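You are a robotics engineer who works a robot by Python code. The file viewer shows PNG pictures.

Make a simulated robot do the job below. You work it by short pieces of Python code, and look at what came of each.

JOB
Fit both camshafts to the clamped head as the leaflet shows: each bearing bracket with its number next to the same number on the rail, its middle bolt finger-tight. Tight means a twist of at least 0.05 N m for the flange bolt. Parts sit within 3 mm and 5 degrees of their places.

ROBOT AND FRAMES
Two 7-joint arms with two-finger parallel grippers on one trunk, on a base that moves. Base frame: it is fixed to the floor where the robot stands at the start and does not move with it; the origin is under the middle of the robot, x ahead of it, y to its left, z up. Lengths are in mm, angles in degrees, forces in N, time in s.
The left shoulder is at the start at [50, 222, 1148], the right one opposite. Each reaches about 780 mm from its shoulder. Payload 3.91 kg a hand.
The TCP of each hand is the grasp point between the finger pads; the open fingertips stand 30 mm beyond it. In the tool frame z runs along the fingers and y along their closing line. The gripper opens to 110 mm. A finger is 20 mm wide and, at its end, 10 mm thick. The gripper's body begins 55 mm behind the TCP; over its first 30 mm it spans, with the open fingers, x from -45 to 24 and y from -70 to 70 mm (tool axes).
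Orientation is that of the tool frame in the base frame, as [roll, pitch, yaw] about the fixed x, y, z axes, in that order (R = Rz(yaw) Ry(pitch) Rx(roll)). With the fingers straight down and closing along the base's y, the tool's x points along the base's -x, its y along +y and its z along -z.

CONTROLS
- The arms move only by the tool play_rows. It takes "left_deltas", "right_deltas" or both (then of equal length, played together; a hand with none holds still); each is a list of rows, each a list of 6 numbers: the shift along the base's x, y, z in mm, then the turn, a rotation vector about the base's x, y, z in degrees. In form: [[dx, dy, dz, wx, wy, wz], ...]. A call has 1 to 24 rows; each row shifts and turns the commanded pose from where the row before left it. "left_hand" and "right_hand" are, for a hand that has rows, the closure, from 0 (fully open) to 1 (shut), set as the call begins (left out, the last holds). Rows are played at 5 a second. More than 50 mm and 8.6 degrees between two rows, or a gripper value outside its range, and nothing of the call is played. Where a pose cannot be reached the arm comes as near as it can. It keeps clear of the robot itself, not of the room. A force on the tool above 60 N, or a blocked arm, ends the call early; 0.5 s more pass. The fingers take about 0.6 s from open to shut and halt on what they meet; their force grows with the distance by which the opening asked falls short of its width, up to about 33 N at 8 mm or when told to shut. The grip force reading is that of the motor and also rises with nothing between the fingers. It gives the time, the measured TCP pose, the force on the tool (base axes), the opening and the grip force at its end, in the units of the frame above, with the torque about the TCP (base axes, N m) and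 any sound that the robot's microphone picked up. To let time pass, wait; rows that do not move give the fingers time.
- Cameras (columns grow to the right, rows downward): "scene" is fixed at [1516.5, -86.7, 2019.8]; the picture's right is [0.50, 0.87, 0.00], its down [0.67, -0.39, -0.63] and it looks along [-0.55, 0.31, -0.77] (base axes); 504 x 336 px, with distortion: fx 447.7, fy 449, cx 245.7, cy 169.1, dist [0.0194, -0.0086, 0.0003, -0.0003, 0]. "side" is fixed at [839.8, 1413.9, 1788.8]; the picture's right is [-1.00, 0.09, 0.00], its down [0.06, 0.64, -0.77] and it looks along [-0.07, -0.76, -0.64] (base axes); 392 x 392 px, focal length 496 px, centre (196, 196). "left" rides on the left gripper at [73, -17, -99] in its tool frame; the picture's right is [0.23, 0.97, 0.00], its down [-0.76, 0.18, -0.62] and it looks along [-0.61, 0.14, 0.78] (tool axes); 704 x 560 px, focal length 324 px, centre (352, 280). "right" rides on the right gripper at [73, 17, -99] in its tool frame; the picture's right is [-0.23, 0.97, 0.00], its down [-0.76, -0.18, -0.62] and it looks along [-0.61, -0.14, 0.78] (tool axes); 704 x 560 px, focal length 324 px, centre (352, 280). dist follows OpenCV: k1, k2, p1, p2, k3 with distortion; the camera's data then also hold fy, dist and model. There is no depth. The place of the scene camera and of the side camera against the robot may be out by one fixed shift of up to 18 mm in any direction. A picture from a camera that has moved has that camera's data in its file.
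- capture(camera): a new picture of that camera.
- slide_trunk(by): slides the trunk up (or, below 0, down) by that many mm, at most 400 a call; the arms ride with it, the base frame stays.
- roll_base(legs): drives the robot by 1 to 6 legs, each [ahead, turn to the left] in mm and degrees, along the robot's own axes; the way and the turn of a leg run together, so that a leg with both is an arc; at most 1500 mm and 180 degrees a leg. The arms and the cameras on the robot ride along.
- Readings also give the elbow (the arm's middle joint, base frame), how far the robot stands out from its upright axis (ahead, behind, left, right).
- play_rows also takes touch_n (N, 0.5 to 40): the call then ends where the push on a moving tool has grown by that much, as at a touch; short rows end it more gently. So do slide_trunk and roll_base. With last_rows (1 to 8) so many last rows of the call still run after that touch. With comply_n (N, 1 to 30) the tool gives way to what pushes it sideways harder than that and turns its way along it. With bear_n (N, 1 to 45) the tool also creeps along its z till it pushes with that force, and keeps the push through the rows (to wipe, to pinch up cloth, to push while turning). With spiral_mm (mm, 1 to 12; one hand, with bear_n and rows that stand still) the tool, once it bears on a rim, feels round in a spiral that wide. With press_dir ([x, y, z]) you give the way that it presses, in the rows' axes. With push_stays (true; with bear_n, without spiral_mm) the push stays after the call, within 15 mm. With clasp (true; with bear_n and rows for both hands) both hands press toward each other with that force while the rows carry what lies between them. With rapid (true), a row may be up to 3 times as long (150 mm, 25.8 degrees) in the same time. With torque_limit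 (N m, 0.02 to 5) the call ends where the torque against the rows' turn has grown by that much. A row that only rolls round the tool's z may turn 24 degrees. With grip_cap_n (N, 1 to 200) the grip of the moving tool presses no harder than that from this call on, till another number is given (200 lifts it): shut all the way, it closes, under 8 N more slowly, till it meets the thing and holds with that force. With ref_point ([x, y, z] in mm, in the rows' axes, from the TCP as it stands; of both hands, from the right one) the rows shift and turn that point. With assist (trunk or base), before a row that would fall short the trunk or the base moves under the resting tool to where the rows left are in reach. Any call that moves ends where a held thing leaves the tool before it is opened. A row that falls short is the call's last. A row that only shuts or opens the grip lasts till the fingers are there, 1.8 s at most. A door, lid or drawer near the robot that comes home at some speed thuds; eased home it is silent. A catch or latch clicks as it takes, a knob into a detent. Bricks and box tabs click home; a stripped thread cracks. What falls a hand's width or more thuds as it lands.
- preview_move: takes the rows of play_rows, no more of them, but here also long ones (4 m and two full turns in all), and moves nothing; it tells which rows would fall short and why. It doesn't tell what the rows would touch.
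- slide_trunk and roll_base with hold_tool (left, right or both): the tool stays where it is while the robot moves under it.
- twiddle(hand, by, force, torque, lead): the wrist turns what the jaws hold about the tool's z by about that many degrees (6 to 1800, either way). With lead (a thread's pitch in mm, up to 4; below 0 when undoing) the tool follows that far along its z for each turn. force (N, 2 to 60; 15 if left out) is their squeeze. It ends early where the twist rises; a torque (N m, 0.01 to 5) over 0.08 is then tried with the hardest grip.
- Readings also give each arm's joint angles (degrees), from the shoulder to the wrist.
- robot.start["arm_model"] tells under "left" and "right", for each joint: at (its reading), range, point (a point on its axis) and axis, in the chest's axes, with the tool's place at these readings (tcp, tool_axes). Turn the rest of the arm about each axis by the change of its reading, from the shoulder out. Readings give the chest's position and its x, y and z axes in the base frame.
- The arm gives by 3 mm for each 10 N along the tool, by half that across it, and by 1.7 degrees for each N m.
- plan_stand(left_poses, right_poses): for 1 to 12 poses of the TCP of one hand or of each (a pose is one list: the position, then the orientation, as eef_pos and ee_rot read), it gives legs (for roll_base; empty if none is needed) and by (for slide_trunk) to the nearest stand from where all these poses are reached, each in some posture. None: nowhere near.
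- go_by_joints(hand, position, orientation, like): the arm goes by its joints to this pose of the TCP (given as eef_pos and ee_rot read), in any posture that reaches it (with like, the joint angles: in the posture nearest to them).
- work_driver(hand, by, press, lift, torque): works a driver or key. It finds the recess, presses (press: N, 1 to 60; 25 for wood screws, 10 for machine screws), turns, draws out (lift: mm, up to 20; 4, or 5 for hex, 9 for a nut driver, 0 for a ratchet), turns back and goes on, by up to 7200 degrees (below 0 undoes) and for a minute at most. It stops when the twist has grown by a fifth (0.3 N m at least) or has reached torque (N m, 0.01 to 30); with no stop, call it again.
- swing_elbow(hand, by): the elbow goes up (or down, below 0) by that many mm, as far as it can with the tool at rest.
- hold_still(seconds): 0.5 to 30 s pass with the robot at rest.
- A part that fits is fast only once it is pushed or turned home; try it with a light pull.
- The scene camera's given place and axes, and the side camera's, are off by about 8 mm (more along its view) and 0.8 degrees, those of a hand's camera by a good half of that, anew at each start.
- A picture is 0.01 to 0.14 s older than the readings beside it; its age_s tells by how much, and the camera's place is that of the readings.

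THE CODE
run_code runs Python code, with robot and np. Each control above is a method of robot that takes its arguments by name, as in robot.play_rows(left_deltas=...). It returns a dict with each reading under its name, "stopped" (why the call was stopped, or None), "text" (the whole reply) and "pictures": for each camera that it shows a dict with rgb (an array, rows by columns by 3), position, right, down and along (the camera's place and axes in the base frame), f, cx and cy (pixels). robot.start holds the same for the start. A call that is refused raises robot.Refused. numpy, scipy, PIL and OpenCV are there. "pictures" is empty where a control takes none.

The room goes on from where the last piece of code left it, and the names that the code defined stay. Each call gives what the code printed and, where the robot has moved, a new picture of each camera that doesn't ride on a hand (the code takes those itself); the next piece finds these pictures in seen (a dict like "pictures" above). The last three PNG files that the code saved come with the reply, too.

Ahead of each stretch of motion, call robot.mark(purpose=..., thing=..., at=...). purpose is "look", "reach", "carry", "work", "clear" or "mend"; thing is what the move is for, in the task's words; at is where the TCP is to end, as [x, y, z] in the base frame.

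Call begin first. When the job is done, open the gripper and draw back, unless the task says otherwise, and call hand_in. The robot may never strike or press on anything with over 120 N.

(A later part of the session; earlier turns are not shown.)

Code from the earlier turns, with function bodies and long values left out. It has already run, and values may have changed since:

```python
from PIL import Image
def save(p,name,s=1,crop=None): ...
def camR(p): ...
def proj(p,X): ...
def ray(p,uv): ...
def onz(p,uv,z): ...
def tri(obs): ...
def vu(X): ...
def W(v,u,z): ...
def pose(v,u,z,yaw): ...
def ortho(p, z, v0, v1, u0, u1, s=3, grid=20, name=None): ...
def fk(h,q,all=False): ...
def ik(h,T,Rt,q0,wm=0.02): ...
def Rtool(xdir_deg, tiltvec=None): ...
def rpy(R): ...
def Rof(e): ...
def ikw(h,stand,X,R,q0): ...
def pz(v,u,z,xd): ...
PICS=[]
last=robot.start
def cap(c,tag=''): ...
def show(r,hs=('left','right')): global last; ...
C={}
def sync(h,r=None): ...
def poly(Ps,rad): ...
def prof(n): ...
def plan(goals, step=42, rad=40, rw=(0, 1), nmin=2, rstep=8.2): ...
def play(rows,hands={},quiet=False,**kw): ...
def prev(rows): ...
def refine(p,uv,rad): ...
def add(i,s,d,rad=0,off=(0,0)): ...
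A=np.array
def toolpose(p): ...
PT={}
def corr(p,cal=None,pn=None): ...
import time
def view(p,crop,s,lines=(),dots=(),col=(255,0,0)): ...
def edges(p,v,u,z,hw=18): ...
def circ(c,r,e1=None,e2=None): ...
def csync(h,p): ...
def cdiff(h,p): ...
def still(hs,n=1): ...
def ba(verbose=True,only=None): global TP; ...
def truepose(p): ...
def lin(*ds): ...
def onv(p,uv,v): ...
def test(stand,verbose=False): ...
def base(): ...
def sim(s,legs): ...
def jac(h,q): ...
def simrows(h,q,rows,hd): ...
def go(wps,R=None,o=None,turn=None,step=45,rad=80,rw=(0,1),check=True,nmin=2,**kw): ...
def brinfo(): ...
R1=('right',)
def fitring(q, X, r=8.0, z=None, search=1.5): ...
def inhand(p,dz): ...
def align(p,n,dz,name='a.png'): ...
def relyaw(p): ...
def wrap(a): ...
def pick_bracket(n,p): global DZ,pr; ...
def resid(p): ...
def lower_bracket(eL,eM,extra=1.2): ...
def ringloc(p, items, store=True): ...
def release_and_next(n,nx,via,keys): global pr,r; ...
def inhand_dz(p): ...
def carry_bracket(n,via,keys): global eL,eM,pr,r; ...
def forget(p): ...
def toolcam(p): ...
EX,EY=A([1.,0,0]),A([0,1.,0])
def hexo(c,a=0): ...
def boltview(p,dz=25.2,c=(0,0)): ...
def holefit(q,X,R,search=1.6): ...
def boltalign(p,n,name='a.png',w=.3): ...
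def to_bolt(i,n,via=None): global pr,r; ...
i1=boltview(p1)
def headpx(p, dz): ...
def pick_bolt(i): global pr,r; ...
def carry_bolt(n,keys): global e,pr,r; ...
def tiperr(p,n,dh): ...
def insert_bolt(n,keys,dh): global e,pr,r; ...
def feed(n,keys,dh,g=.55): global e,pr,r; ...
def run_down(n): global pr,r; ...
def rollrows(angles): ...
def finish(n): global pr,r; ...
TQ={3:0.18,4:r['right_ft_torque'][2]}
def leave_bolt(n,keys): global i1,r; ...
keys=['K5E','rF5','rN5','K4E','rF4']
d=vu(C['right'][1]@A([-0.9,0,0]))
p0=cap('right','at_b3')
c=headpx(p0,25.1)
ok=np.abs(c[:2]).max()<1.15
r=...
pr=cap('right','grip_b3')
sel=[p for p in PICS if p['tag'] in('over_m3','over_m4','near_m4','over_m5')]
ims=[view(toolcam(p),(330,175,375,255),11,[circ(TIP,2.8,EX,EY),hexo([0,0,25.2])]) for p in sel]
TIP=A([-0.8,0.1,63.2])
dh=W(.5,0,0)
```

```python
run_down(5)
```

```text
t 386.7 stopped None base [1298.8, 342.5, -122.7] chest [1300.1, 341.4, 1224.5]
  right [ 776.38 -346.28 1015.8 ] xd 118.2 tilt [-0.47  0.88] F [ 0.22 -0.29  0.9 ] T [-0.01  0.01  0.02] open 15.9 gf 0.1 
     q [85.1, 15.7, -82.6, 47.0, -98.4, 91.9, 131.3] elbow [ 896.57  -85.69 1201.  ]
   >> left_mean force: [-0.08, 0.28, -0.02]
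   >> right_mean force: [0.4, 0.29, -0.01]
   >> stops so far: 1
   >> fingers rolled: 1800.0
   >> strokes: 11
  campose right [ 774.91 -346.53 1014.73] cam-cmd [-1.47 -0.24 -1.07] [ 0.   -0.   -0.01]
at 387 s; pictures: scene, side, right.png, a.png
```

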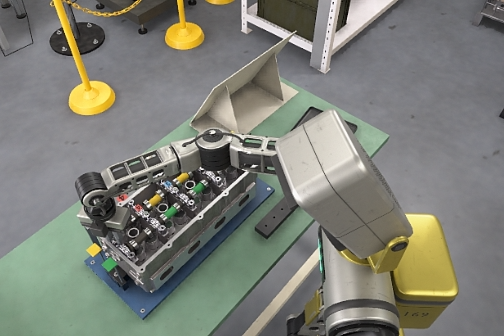

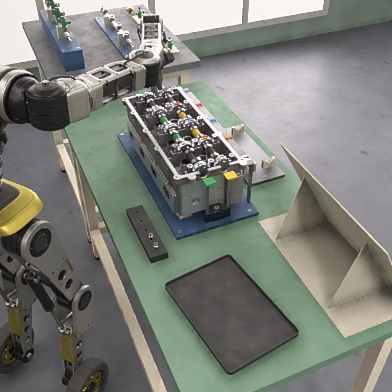

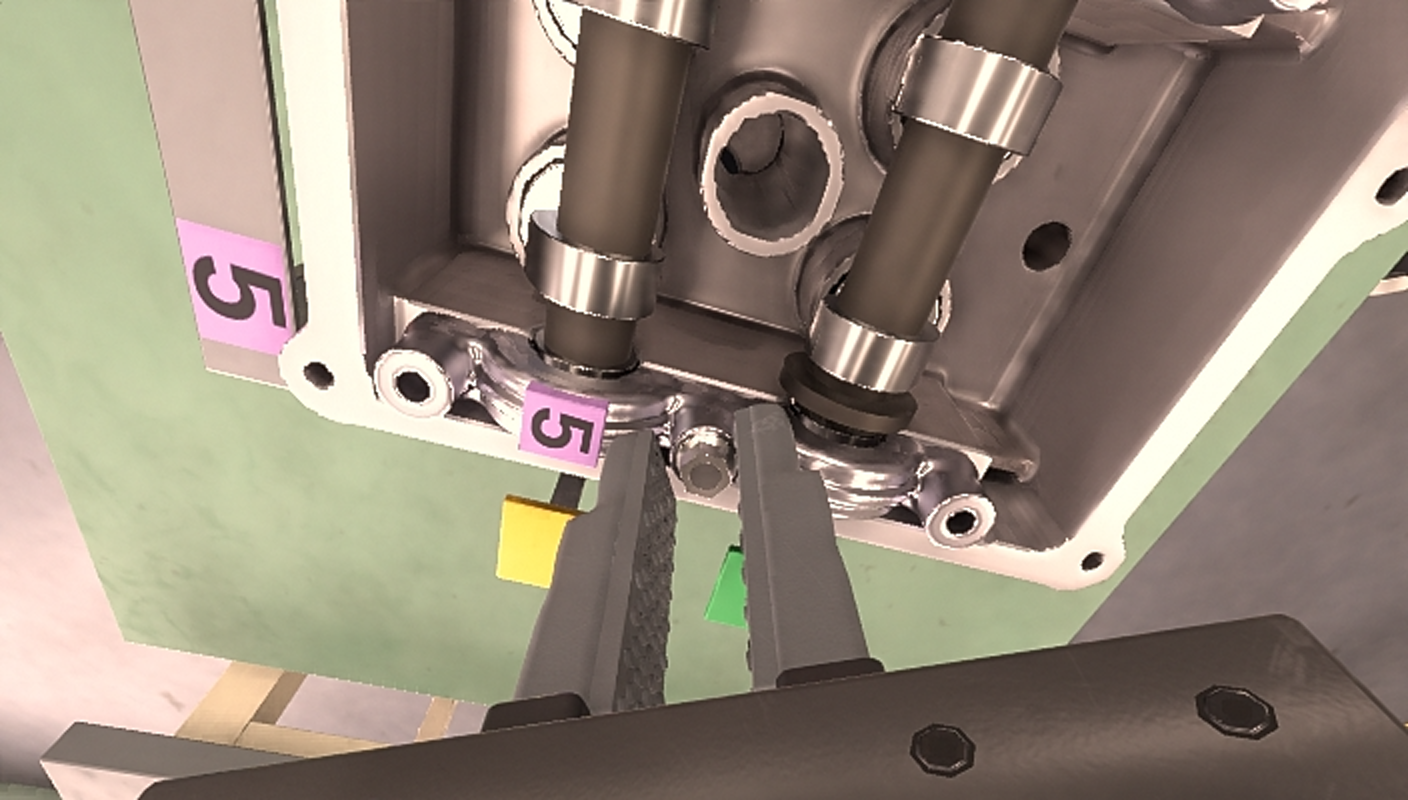

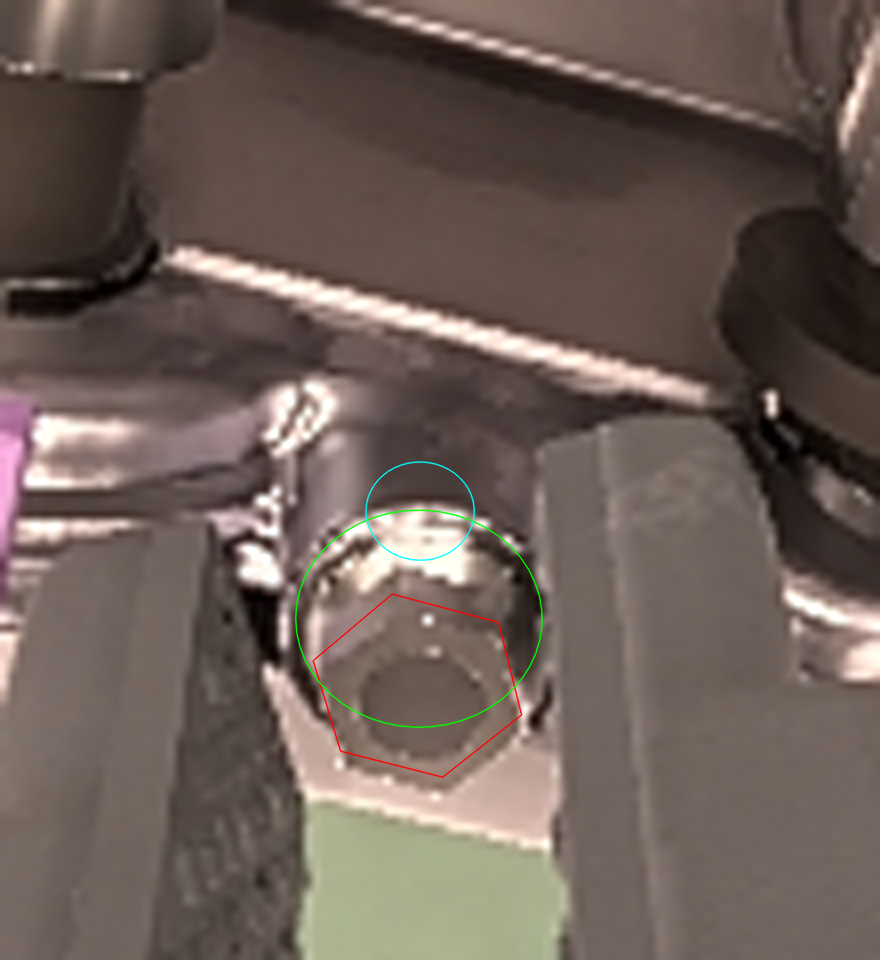

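```python
def finish(n):
    global r,pr
    r=play({'right':rollrows([-12]+[-22.5]*7+[-10.5])},{'right':20})
    r=play(still(R1),{'right':0})
    r=play({'right':rollrows([3]*11+[0,0])},torque_limit=0.3)
    pr=cap('right','fin_m%d'%n); Image.fromarray(boltview(pr)).save('a.png')
finish(5)
```

```text
t 388.9 stopped None base [1298.8, 342.6, -122.7] chest [1300.0, 341.6, 1224.5]
  right [ 775.4  -346.69 1015.7 ] xd -61.5 tilt [-0.38  0.7 ] F [-0.44 -0.06  0.1 ] T [ 0.03 -0.02  0.  ] open 19.7 gf 0.1 
     q [86.7, 16.0, -86.5, 47.0, -94.7, 90.3, -48.8] elbow [ 894.    -87.04 1208.6 ]
   >> right joints allow a turn about the tool's z of: [220.0, -120.0]
   >> stops so far: 1
  cmd right [ 776.38 -346.28 1015.8 ] meas-cmd [-0.98 -0.41 -0.1 ]
t 389.5 stopped None base [1298.8, 342.6, -122.7] chest [1300.1, 341.5, 1224.5]
  right [ 775.55 -347.16 1015.3 ] xd -61.6 tilt [-0.52  0.97] F [-0.51  0.07 -0.5 ] T [ 0.07 -0.02 -0.03] open 8.6 gf 33.4 
     q [86.7, 15.8, -86.6, 46.8, -94.8, 90.4, -48.7] elbow [ 900.78  -86.07 1211.7 ]
   >> left_mean force: [-0.02, -0.11, -0.03]
   >> right_mean force: [-0.67, 0.04, 0.11]
   >> right joints allow a turn about the tool's z of: [220.0, -120.0]
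   >> stops so far: 1
  cmd right [ 776.38 -346.28 1015.8 ] meas-cmd [-0.83 -0.88 -0.5 ]
t 394.3 stopped None base [1298.8, 342.6, -122.7] chest [1300.3, 341.7, 1224.5]
  right [ 778.09 -345.6  1015.4 ] xd -94.3 tilt [-0.02  1.1 ] F [2.13 2.55 0.1 ] T [ 0.08 -0.12  0.16] open 9.3 gf 33.0 
     q [86.5, 15.5, -86.0, 46.1, -95.0, 90.8, -16.4] elbow [ 900.04  -86.98 1209.  ]
   >> left_mean force: [-0.55, -0.1, -0.29]
   >> right_mean force: [0.96, 2.59, 0.29]
   >> right joints allow a turn about the tool's z of: [190.0, -150.0]
   >> stops so far: 1
  cmd right [ 776.38 -346.28 1015.8 ] meas-cmd [ 1.71  0.69 -0.4 ]
at 394 s; pictures: scene, side, a.png
```

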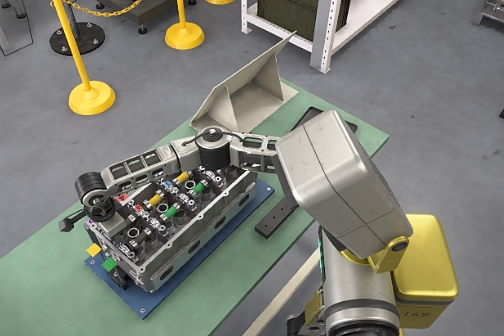

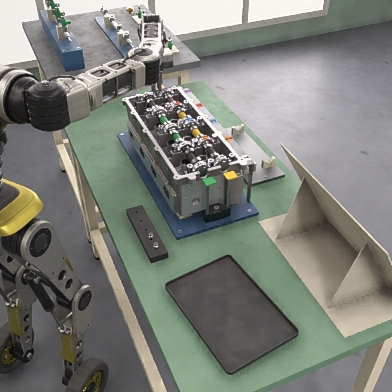

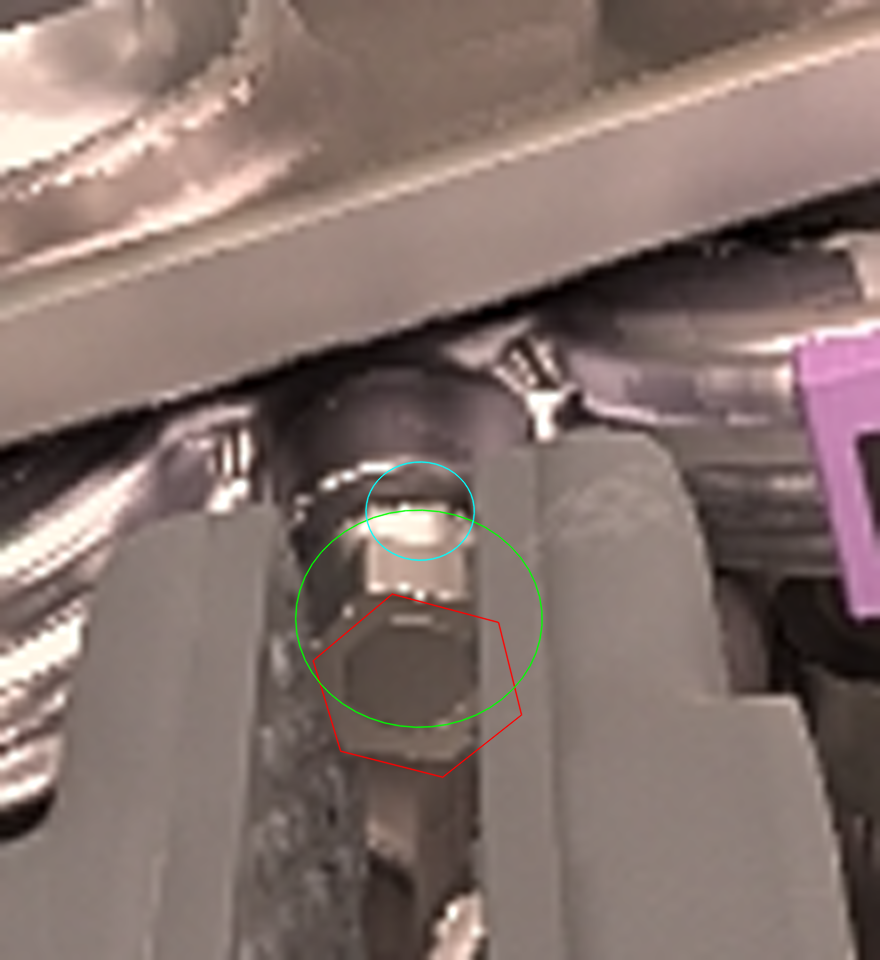

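```python
TQ[5]=0.16
leave_bolt(5,['K5E','rF5','rN5'])
print(vu(C['right'][0]))
assert np.linalg.norm(C['right'][0]-last['right_eef_pos'])<3
to_bolt(2,2)
T,R=toolpose(pr); z=(T[2]+last['right_eef_pos'][2]-.6)/2; dz=z-PT['B2'][2]; c=headpx(pr,dz); print(c)
Image.fromarray(np.hstack([i1,boltview(pr,dz,c[:2])])).save('a.png')
```

```text
t 394.8 stopped None base [1298.8, 342.5, -122.7] chest [1300.1, 341.4, 1224.5]
  right [ 777.68 -345.88 1015.6 ] xd -94.9 tilt [-0.54  0.75] F [ 0.38 -0.13  0.2 ] T [-0.04 -0.04 -0.04] open 22.3 gf 0.1 
     q [86.5, 15.9, -86.0, 47.0, -95.2, 90.4, -15.4] elbow [ 895.69  -85.5  1210.7 ]
   >> left_mean force: [-0.49, 0.36, 0.05]
   >> right_mean force: [0.41, 0.71, -0.39]
   >> right joints allow a turn about the tool's z of: [190.0, -150.0]
   >> stops so far: 1
  cmd right [ 776.38 -346.28 1015.8 ] meas-cmd [ 1.3  0.4 -0.2]
  ringloc 104 [ 775.48 -346.57 1015.43] {'K5E': [0.1, 0.7], 'rF5': [-0.1, -0.6], 'rN5': [0.1, -0.0]}
[ 775.78 -346.47 1015.55]
18 rows: every row is in reach
t 398.8 stopped None base [1298.8, 342.5, -122.7] chest [1300.0, 341.4, 1224.4]
  right [982.19 139.96 877.7 ] xd -60.0 tilt [0.09 0.05] F [ 0.06 -0.13 -0.3 ] T [ 0.    0.   -0.02] open 22.3 gf 0.0 
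     q [77.2, 119.6, -125.0, 136.2, -122.7, 54.9, -56.1] elbow [1095.95  337.15 1242.6 ]
   >> right joints allow a turn about the tool's z of: [250.0, -130.0]
   >> stops so far: 1
  cmd right [981.43 140.93 880.  ] meas-cmd [ 0.76 -0.97 -2.3 ]
  campose right [980.86 141.06 875.97] cam-cmd [-0.57  0.13 -4.03] [ 0.   -0.1   0.01]
[-1.2  -2.   36.83]
at 399 s; pictures: scene, side, a.png
```

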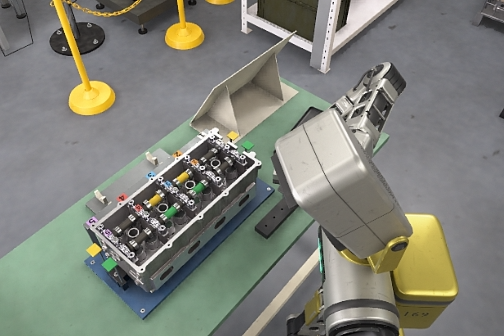

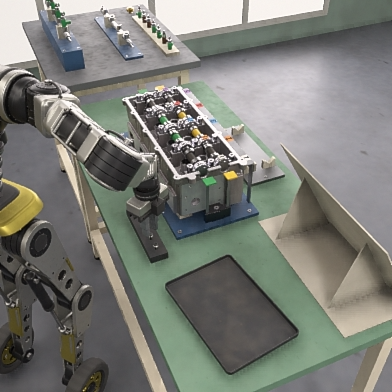

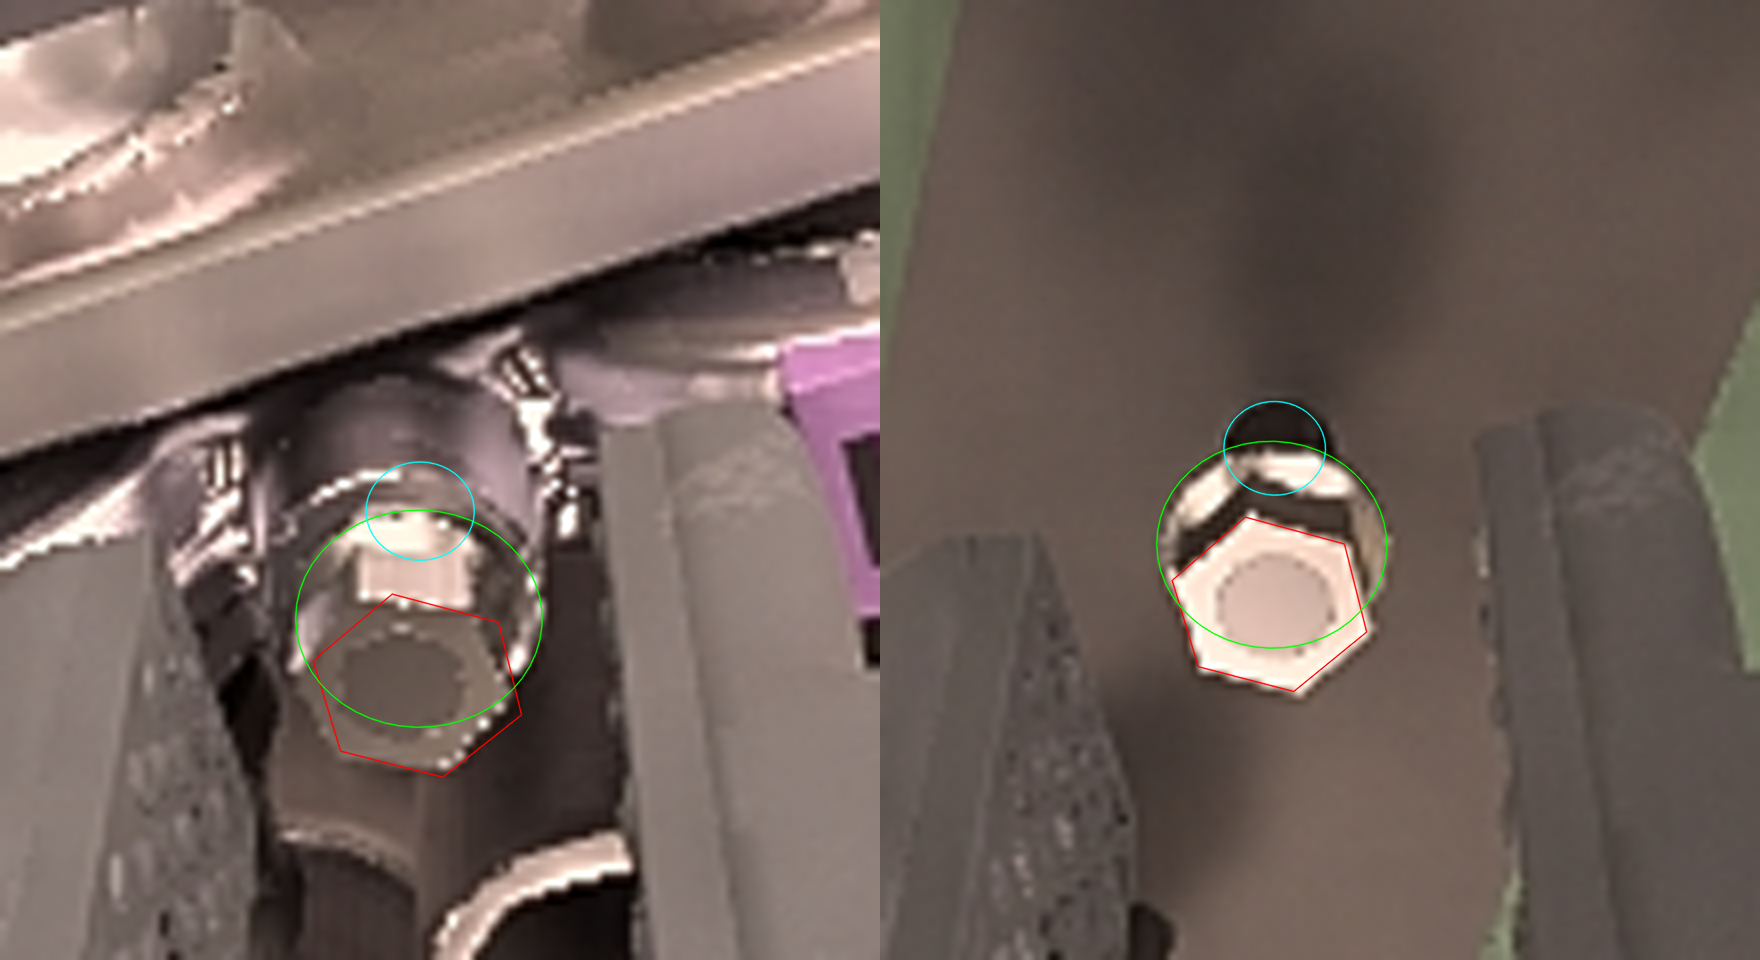

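```python
pr=cap('right','pre_b2'); cdiff('right',pr); print({k:v for k,v in pr['rd'].items() if 'eef' in k})
TIP=A([0,0.1,63.2]); keys=['K2E','rF2','rN2','K1E']
ok=pick_bolt(2); print(ok)
if ok: carry_bolt(2,keys)
```

```text
campose right [980.86 141.06 875.97] cam-cmd [-0.57  0.13 -4.03] [ 0.   -0.1   0.01]
{}
  head in tool [-1.2  -2.   36.83] move [  1.15   2.04 -11.72] off [ 0.1  -0.42 -3.47]
t 399.7 stopped None base [1298.8, 342.5, -122.7] chest [1300.0, 341.4, 1224.4]
  right [982.2  142.17 865.4 ] xd -60.1 tilt [0. 0.] F [ 0.66 -0.23 -1.2 ] T [0.02 0.   0.  ] open 22.3 gf 0.1 
     q [77.4, 117.7, -127.9, 134.3, -124.7, 52.6, -54.5] elbow [1088.2   335.77 1237.7 ]
   >> right joints allow a turn about the tool's z of: [250.0, -130.0]
   >> stops so far: 1
  cmd right [982.62 142.8  865.94] meas-cmd [-0.42 -0.63 -0.54]
  campose right [982.47 142.41 864.29] cam-cmd [-0.15 -0.39 -1.65] [ 0.03 -0.13 -0.04]
  head in tool [-0.4 -0.4 25.1]
t 400.3 stopped None base [1298.8, 342.5, -122.7] chest [1300.2, 341.4, 1224.4]
  right [982.24 143.22 865.8 ] xd -60.1 tilt [0. 0.] F [ 1.26 -0.32  0.8 ] T [ 0.02 -0.01  0.  ] open 8.8 gf 33.4 
     q [77.2, 117.9, -127.8, 134.4, -124.7, 52.5, -54.7] elbow [1090.66  335.25 1241.9 ]
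   >> left_mean force: [0.04, 0.14, -0.39]
   >> right_mean force: [0.01, 0.2, 0.9]
   >> right joints allow a turn about the tool's z of: [250.0, -130.0]
   >> stops so far: 1
  cmd right [982.62 142.8  865.94] meas-cmd [-0.38  0.41 -0.14]
True
17 rows: every row is in reach
t 404.2 stopped None base [1298.8, 342.6, -122.7] chest [1300.1, 341.5, 1224.9]
  right [ 777.24  -28.16 1049.6 ] xd -59.9 tilt [0.09 0.05] F [-0.79 -0.47 -0.9 ] T [ 0.03 -0.   -0.01] open 8.8 gf 33.4 
     q [80.6, 78.1, -76.5, 103.6, -90.8, 94.6, -55.9] elbow [ 919.16  222.73 1217.6 ]
   >> right joints allow a turn about the tool's z of: [220.0, -110.0]
   >> stops so far: 1
  cmd right [ 776.04  -27.98 1049.  ] meas-cmd [ 1.2  -0.18  0.6 ]
  ringloc 109 [ 775.77  -26.95 1048.52] {'K2E': [0.5, 0.2], 'rF2': [0.1, 0.0], 'rN2': [0.1, -0.2], 'K1E': [-1.1, 0.1]}
  tip-aim [-0.03  1.37  3.15] hole-model [ 0.2 -0.1  0. ] tilt [0.15 0.09] true-cmd [-0.26  1.03 -0.48]
at 404 s; pictures: scene, side, b.png, a.png, right.png
```

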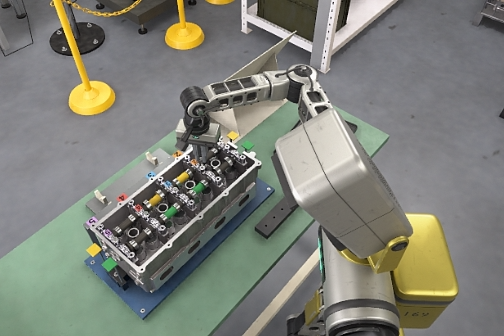

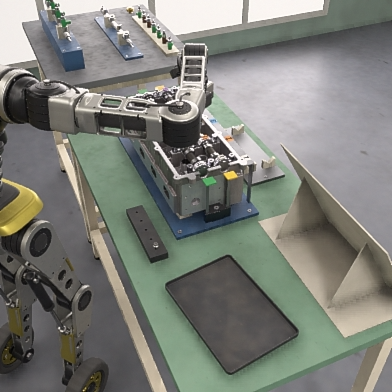

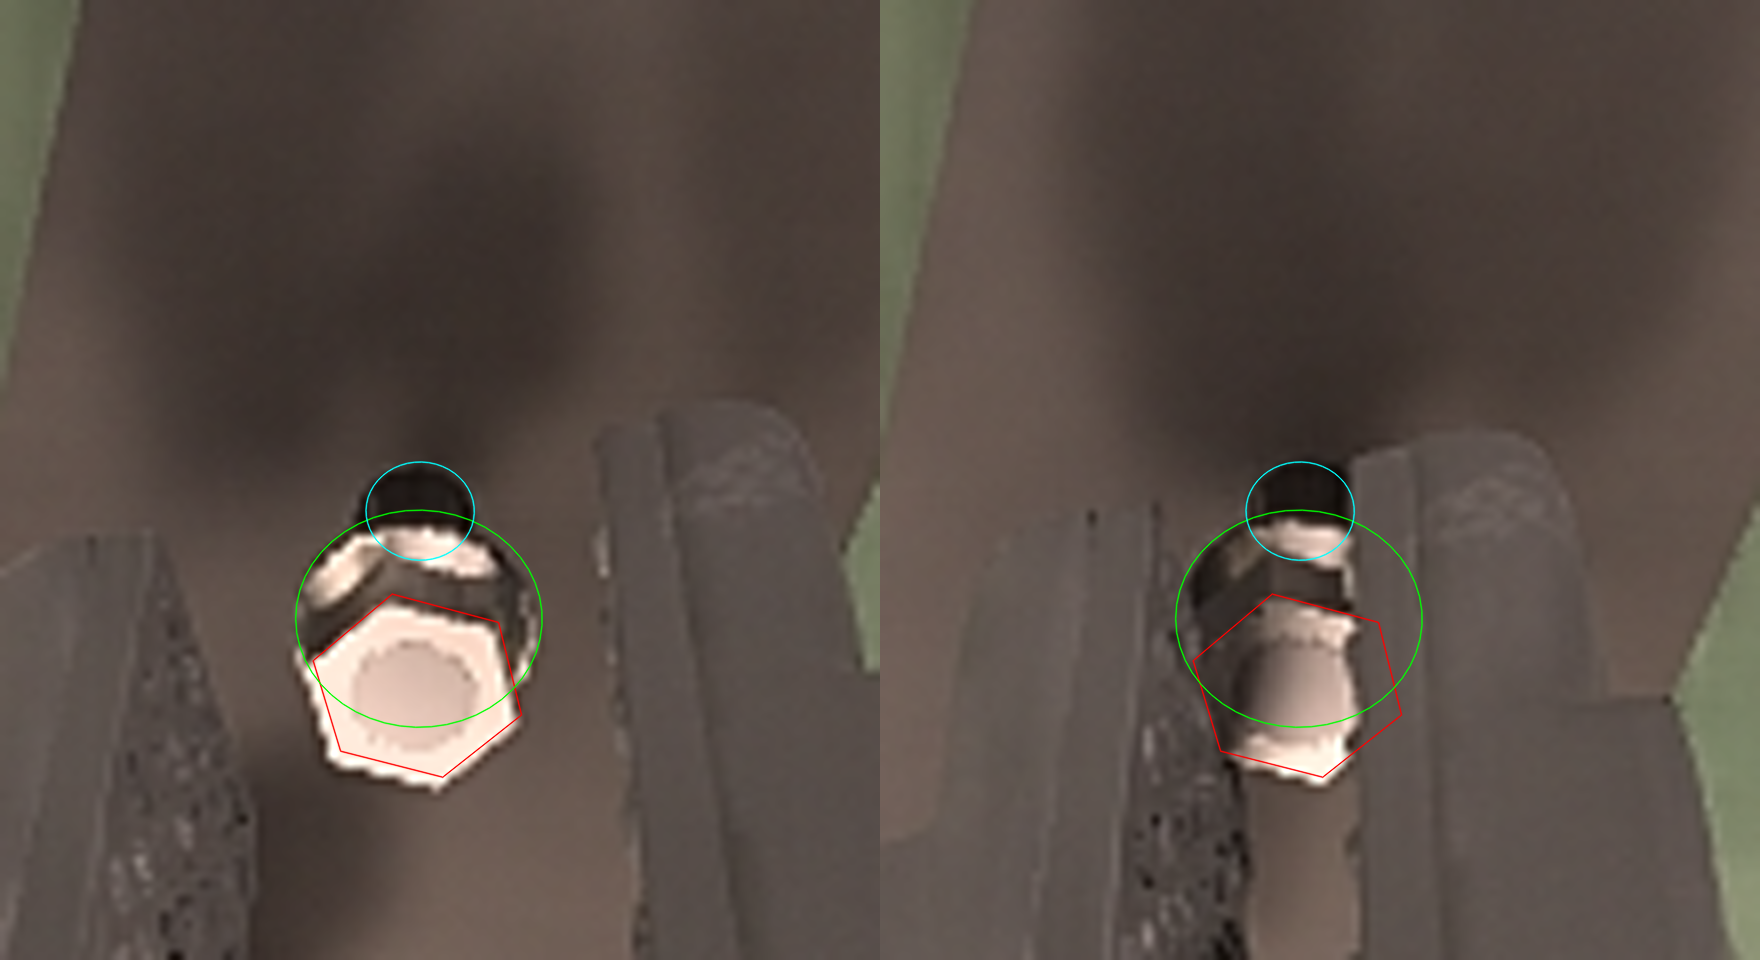

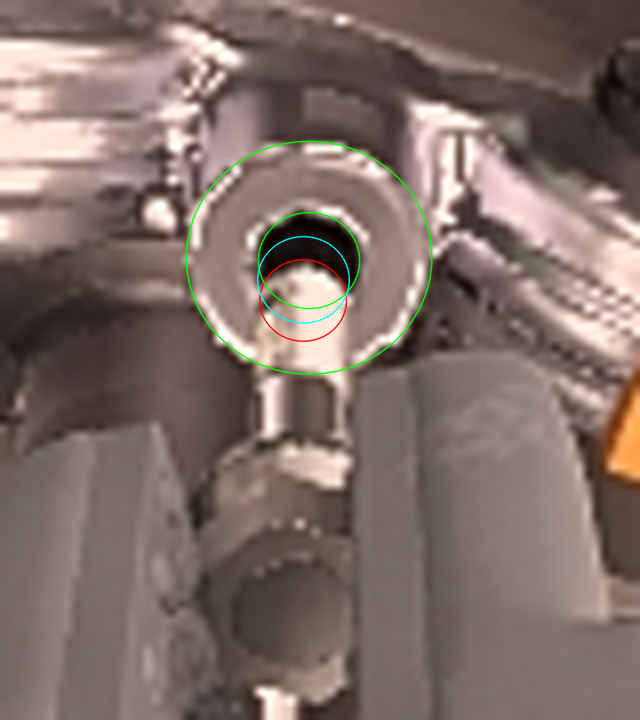

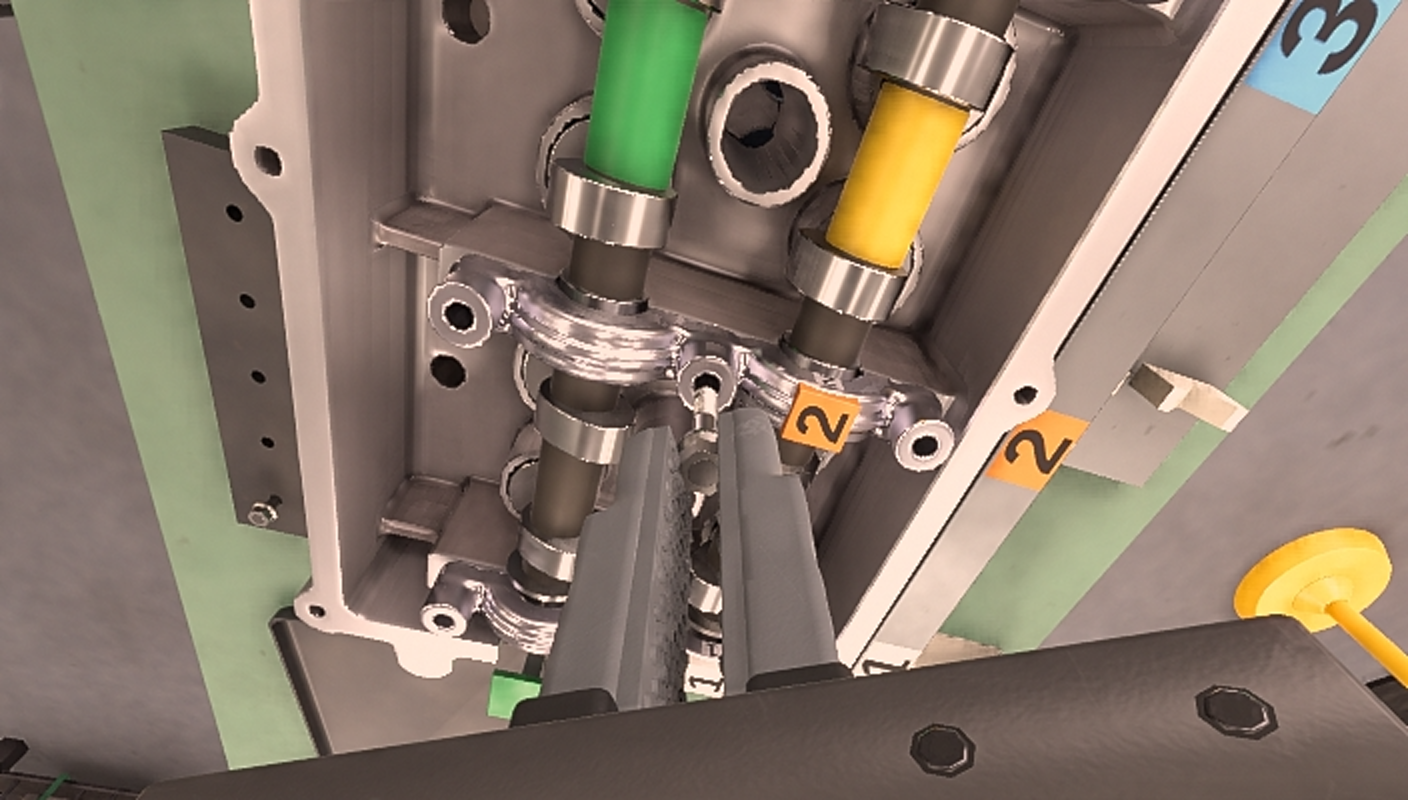

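```python
TIP=A([-0.4,0.1,63.2]); dh=W(.35,.1,0)
e=tiperr(pr,2,dh)
insert_bolt(2,keys,dh)
```

```text
tip-hole [-0.38  1.51  3.15] tilt [0.15 0.09] true-cmd [-0.26  1.03 -0.48]
t 404.6 stopped None base [1298.8, 342.5, -122.7] chest [1300.1, 341.4, 1224.9]
  right [ 777.8   -28.67 1047.9 ] xd -60.1 tilt [0. 0.] F [-0.34  1.17 -0.2 ] T [0.01 0.03 0.  ] open 8.8 gf 33.0 
     q [80.4, 78.0, -76.6, 103.8, -90.9, 94.5, -55.7] elbow [ 919.16  222.73 1217.6 ]
   >> right joints allow a turn about the tool's z of: [220.0, -110.0]
   >> stops so far: 1
  cmd right [ 776.28  -29.11 1047.45] meas-cmd [1.52 0.45 0.45]
  ringloc 110 [ 776.55  -28.17 1047.23] {'K2E': [0.6, 0.3], 'rF2': [0.1, -0.2], 'rN2': [-0.0, -0.1], 'K1E': [-1.0, -0.0]}
  tip-hole [0.31 0.32 1.85] tilt [0.07 0.11] true-cmd [ 0.27  0.95 -0.22]
t 407.8 stopped stopped in row 13 (right hand): the force on the tool changed by as much as was asked; the commanded pose now lies on the row's line, as far along as the tool got base [1298.8, 342.5, -122.7] chest [1300.2, 341.5, 1224.9]
  right [ 776.63  -29.33 1024.3 ] xd -60.1 tilt [0. 0.] F [-0.76 -0.38  0.1 ] T [-0.02 -0.02 -0.02] open 8.8 gf 32.9 
     q [77.5, 77.8, -77.8, 103.5, -92.5, 90.7, -55.8] elbow [ 919.22  221.97 1210.  ]
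   >> right joints allow a turn about the tool's z of: [220.0, -110.0]
   >> stops so far: 1
   >> stopped in row 13 (right hand): the force on the tool changed by as much as was asked; the commanded pose now lies on the row's line, as far along as the tool got
  cmd right [ 776.11  -29.29 1018.95] meas-cmd [ 0.52 -0.03  5.35]
  ringloc 111 [ 775.79  -29.17 1022.87] {'K2E': [0.0, 0.5], 'rF2': [0.0, -0.4], 'rN2': [0.0, -0.1]}
  tip-hole [ -0.46  -0.92 -22.5 ] tilt [ 0.07 -0.11] true-cmd [-0.84  0.15 -1.43]
at 408 s; pictures: scene, side, a.png
```

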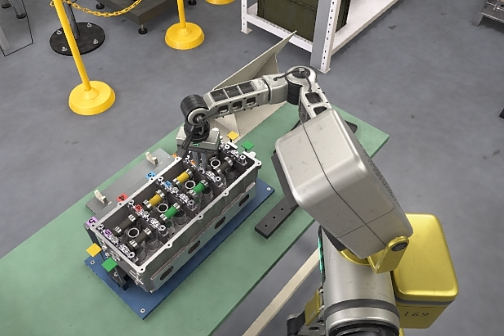

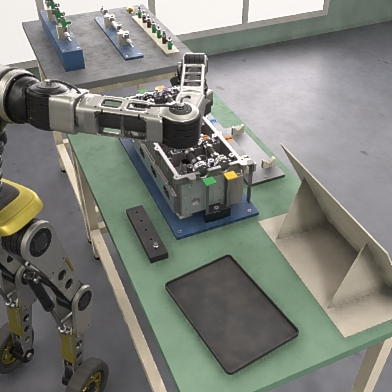

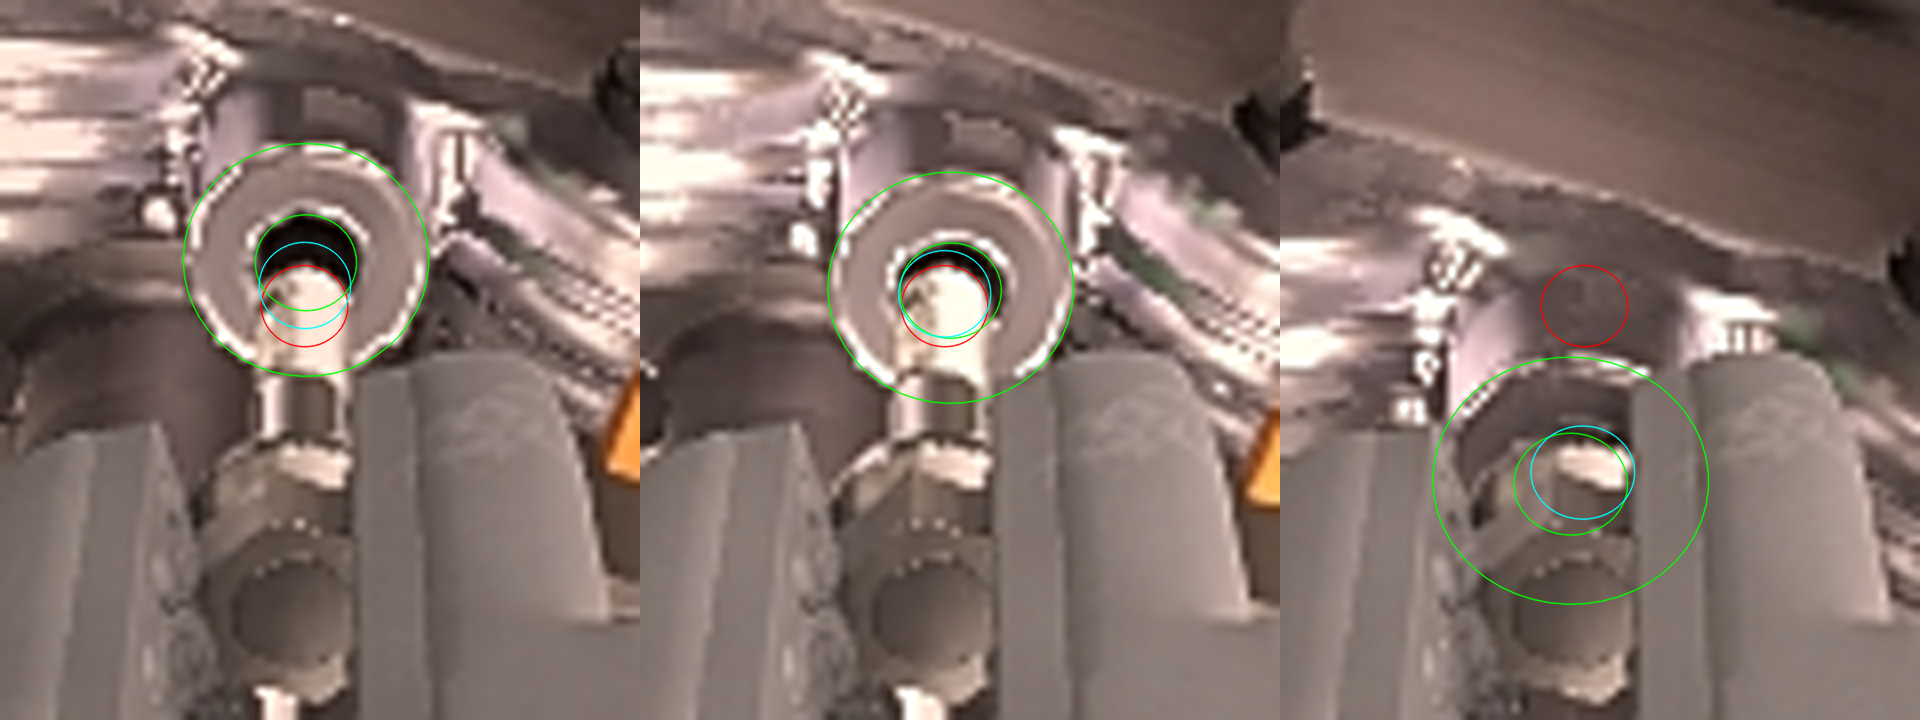

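```python
r=play({'right':lin((.55,1.0,0),(0,0,-.6),*[(0,0,-1)]*5)},touch_n=3.5)
pr=cap('right','in_m2b'); ringloc(pr,keys[:3],False); e=tiperr(pr,2,dh)
if r['stopped']: C['right'][0]=(C['right'][0]+2*truepose(pr)[0])/3
```

```text
t 409.6 stopped stopped in row 6 (right hand): the force on the tool changed by as much as was asked; the commanded pose now lies on the row's line, as far along as the tool got base [1298.8, 342.5, -122.7] chest [1300.1, 341.4, 1224.9]
  right [ 775.59  -28.34 1020.5 ] xd -60.1 tilt [0. 0.] F [-0.63  0.   -0.1 ] T [0.04 0.02 0.  ] open 8.8 gf 33.2 
     q [77.1, 78.1, -77.9, 103.7, -92.7, 90.2, -55.8] elbow [ 918.37  223.52 1213.1 ]
   >> right joints allow a turn about the tool's z of: [220.0, -110.0]
   >> stops so far: 1
   >> stopped in row 6 (right hand): the force on the tool changed by as much as was asked; the commanded pose now lies on the row's line, as far along as the tool got
  cmd right [ 776.62  -28.22 1017.75] meas-cmd [-1.03 -0.12  2.75]
  ringloc 112 [ 776.31  -28.06 1020.13] {'K2E': [0.7, 0.6], 'rF2': [-0.3, -0.5], 'rN2': [-0.2, -0.1]}
  tip-hole [  0.02   0.34 -25.25] tilt [0.03 0.03] true-cmd [ 0.72  0.28 -0.37]
at 410 s; pictures: scene, side, a.png
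```

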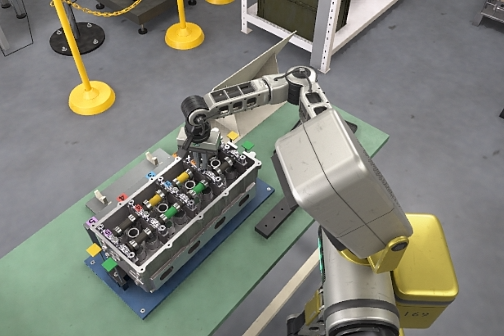

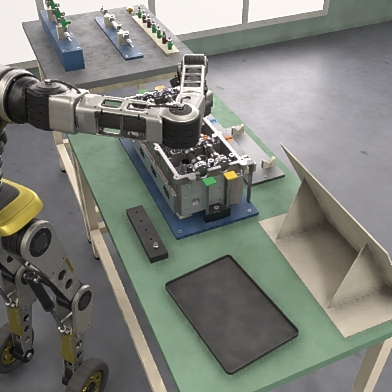

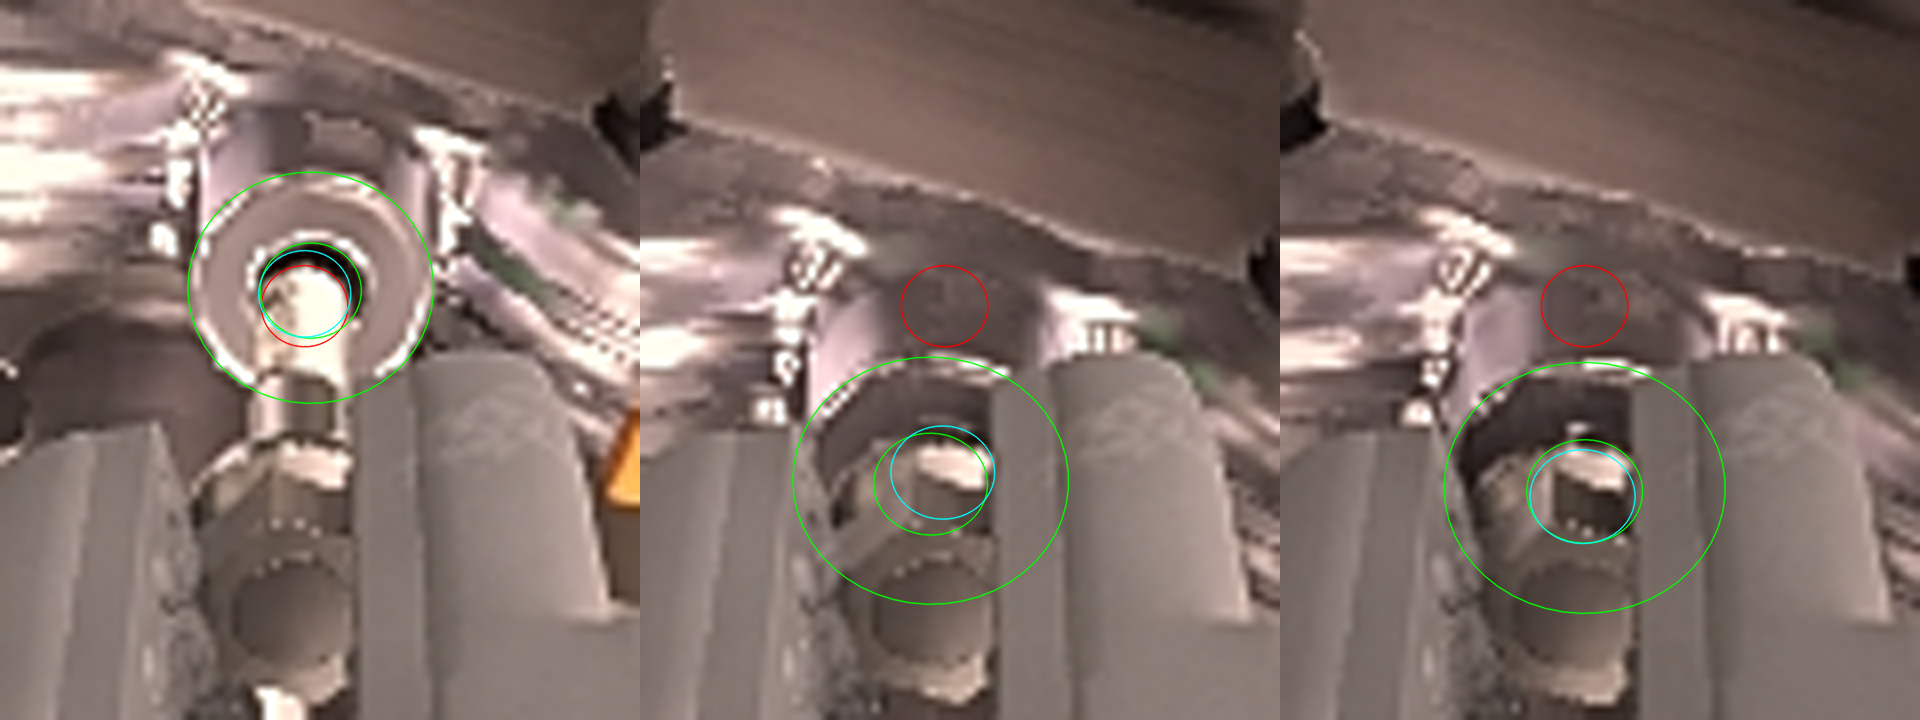

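```python
run_down(2)
```

```text
t 470.6 stopped None base [1298.8, 342.5, -122.7] chest [1300.1, 341.4, 1224.9]
  right [ 776.35  -28.6  1015.4 ] xd 118.5 tilt [ 0.1  -0.18] F [-0.13 -0.38  0.3 ] T [-0.01 -0.01  0.01] open 16.0 gf 0.2 
     q [40.4, 71.8, -34.0, 103.6, -101.5, 100.4, 123.9] elbow [ 925.53  214.12 1156.8 ]
   >> left_mean force: [0.04, -0.15, 0.17]
   >> right_mean force: [-0.22, -0.06, -0.58]
   >> stops so far: 1
   >> fingers rolled: 1800.0
   >> strokes: 11
  campose right [ 775.44  -27.62 1013.53] cam-cmd [-0.9   0.97 -1.87] [-0.14  0.   -0.07]
at 471 s; pictures: scene, side, right.png, a.png
```

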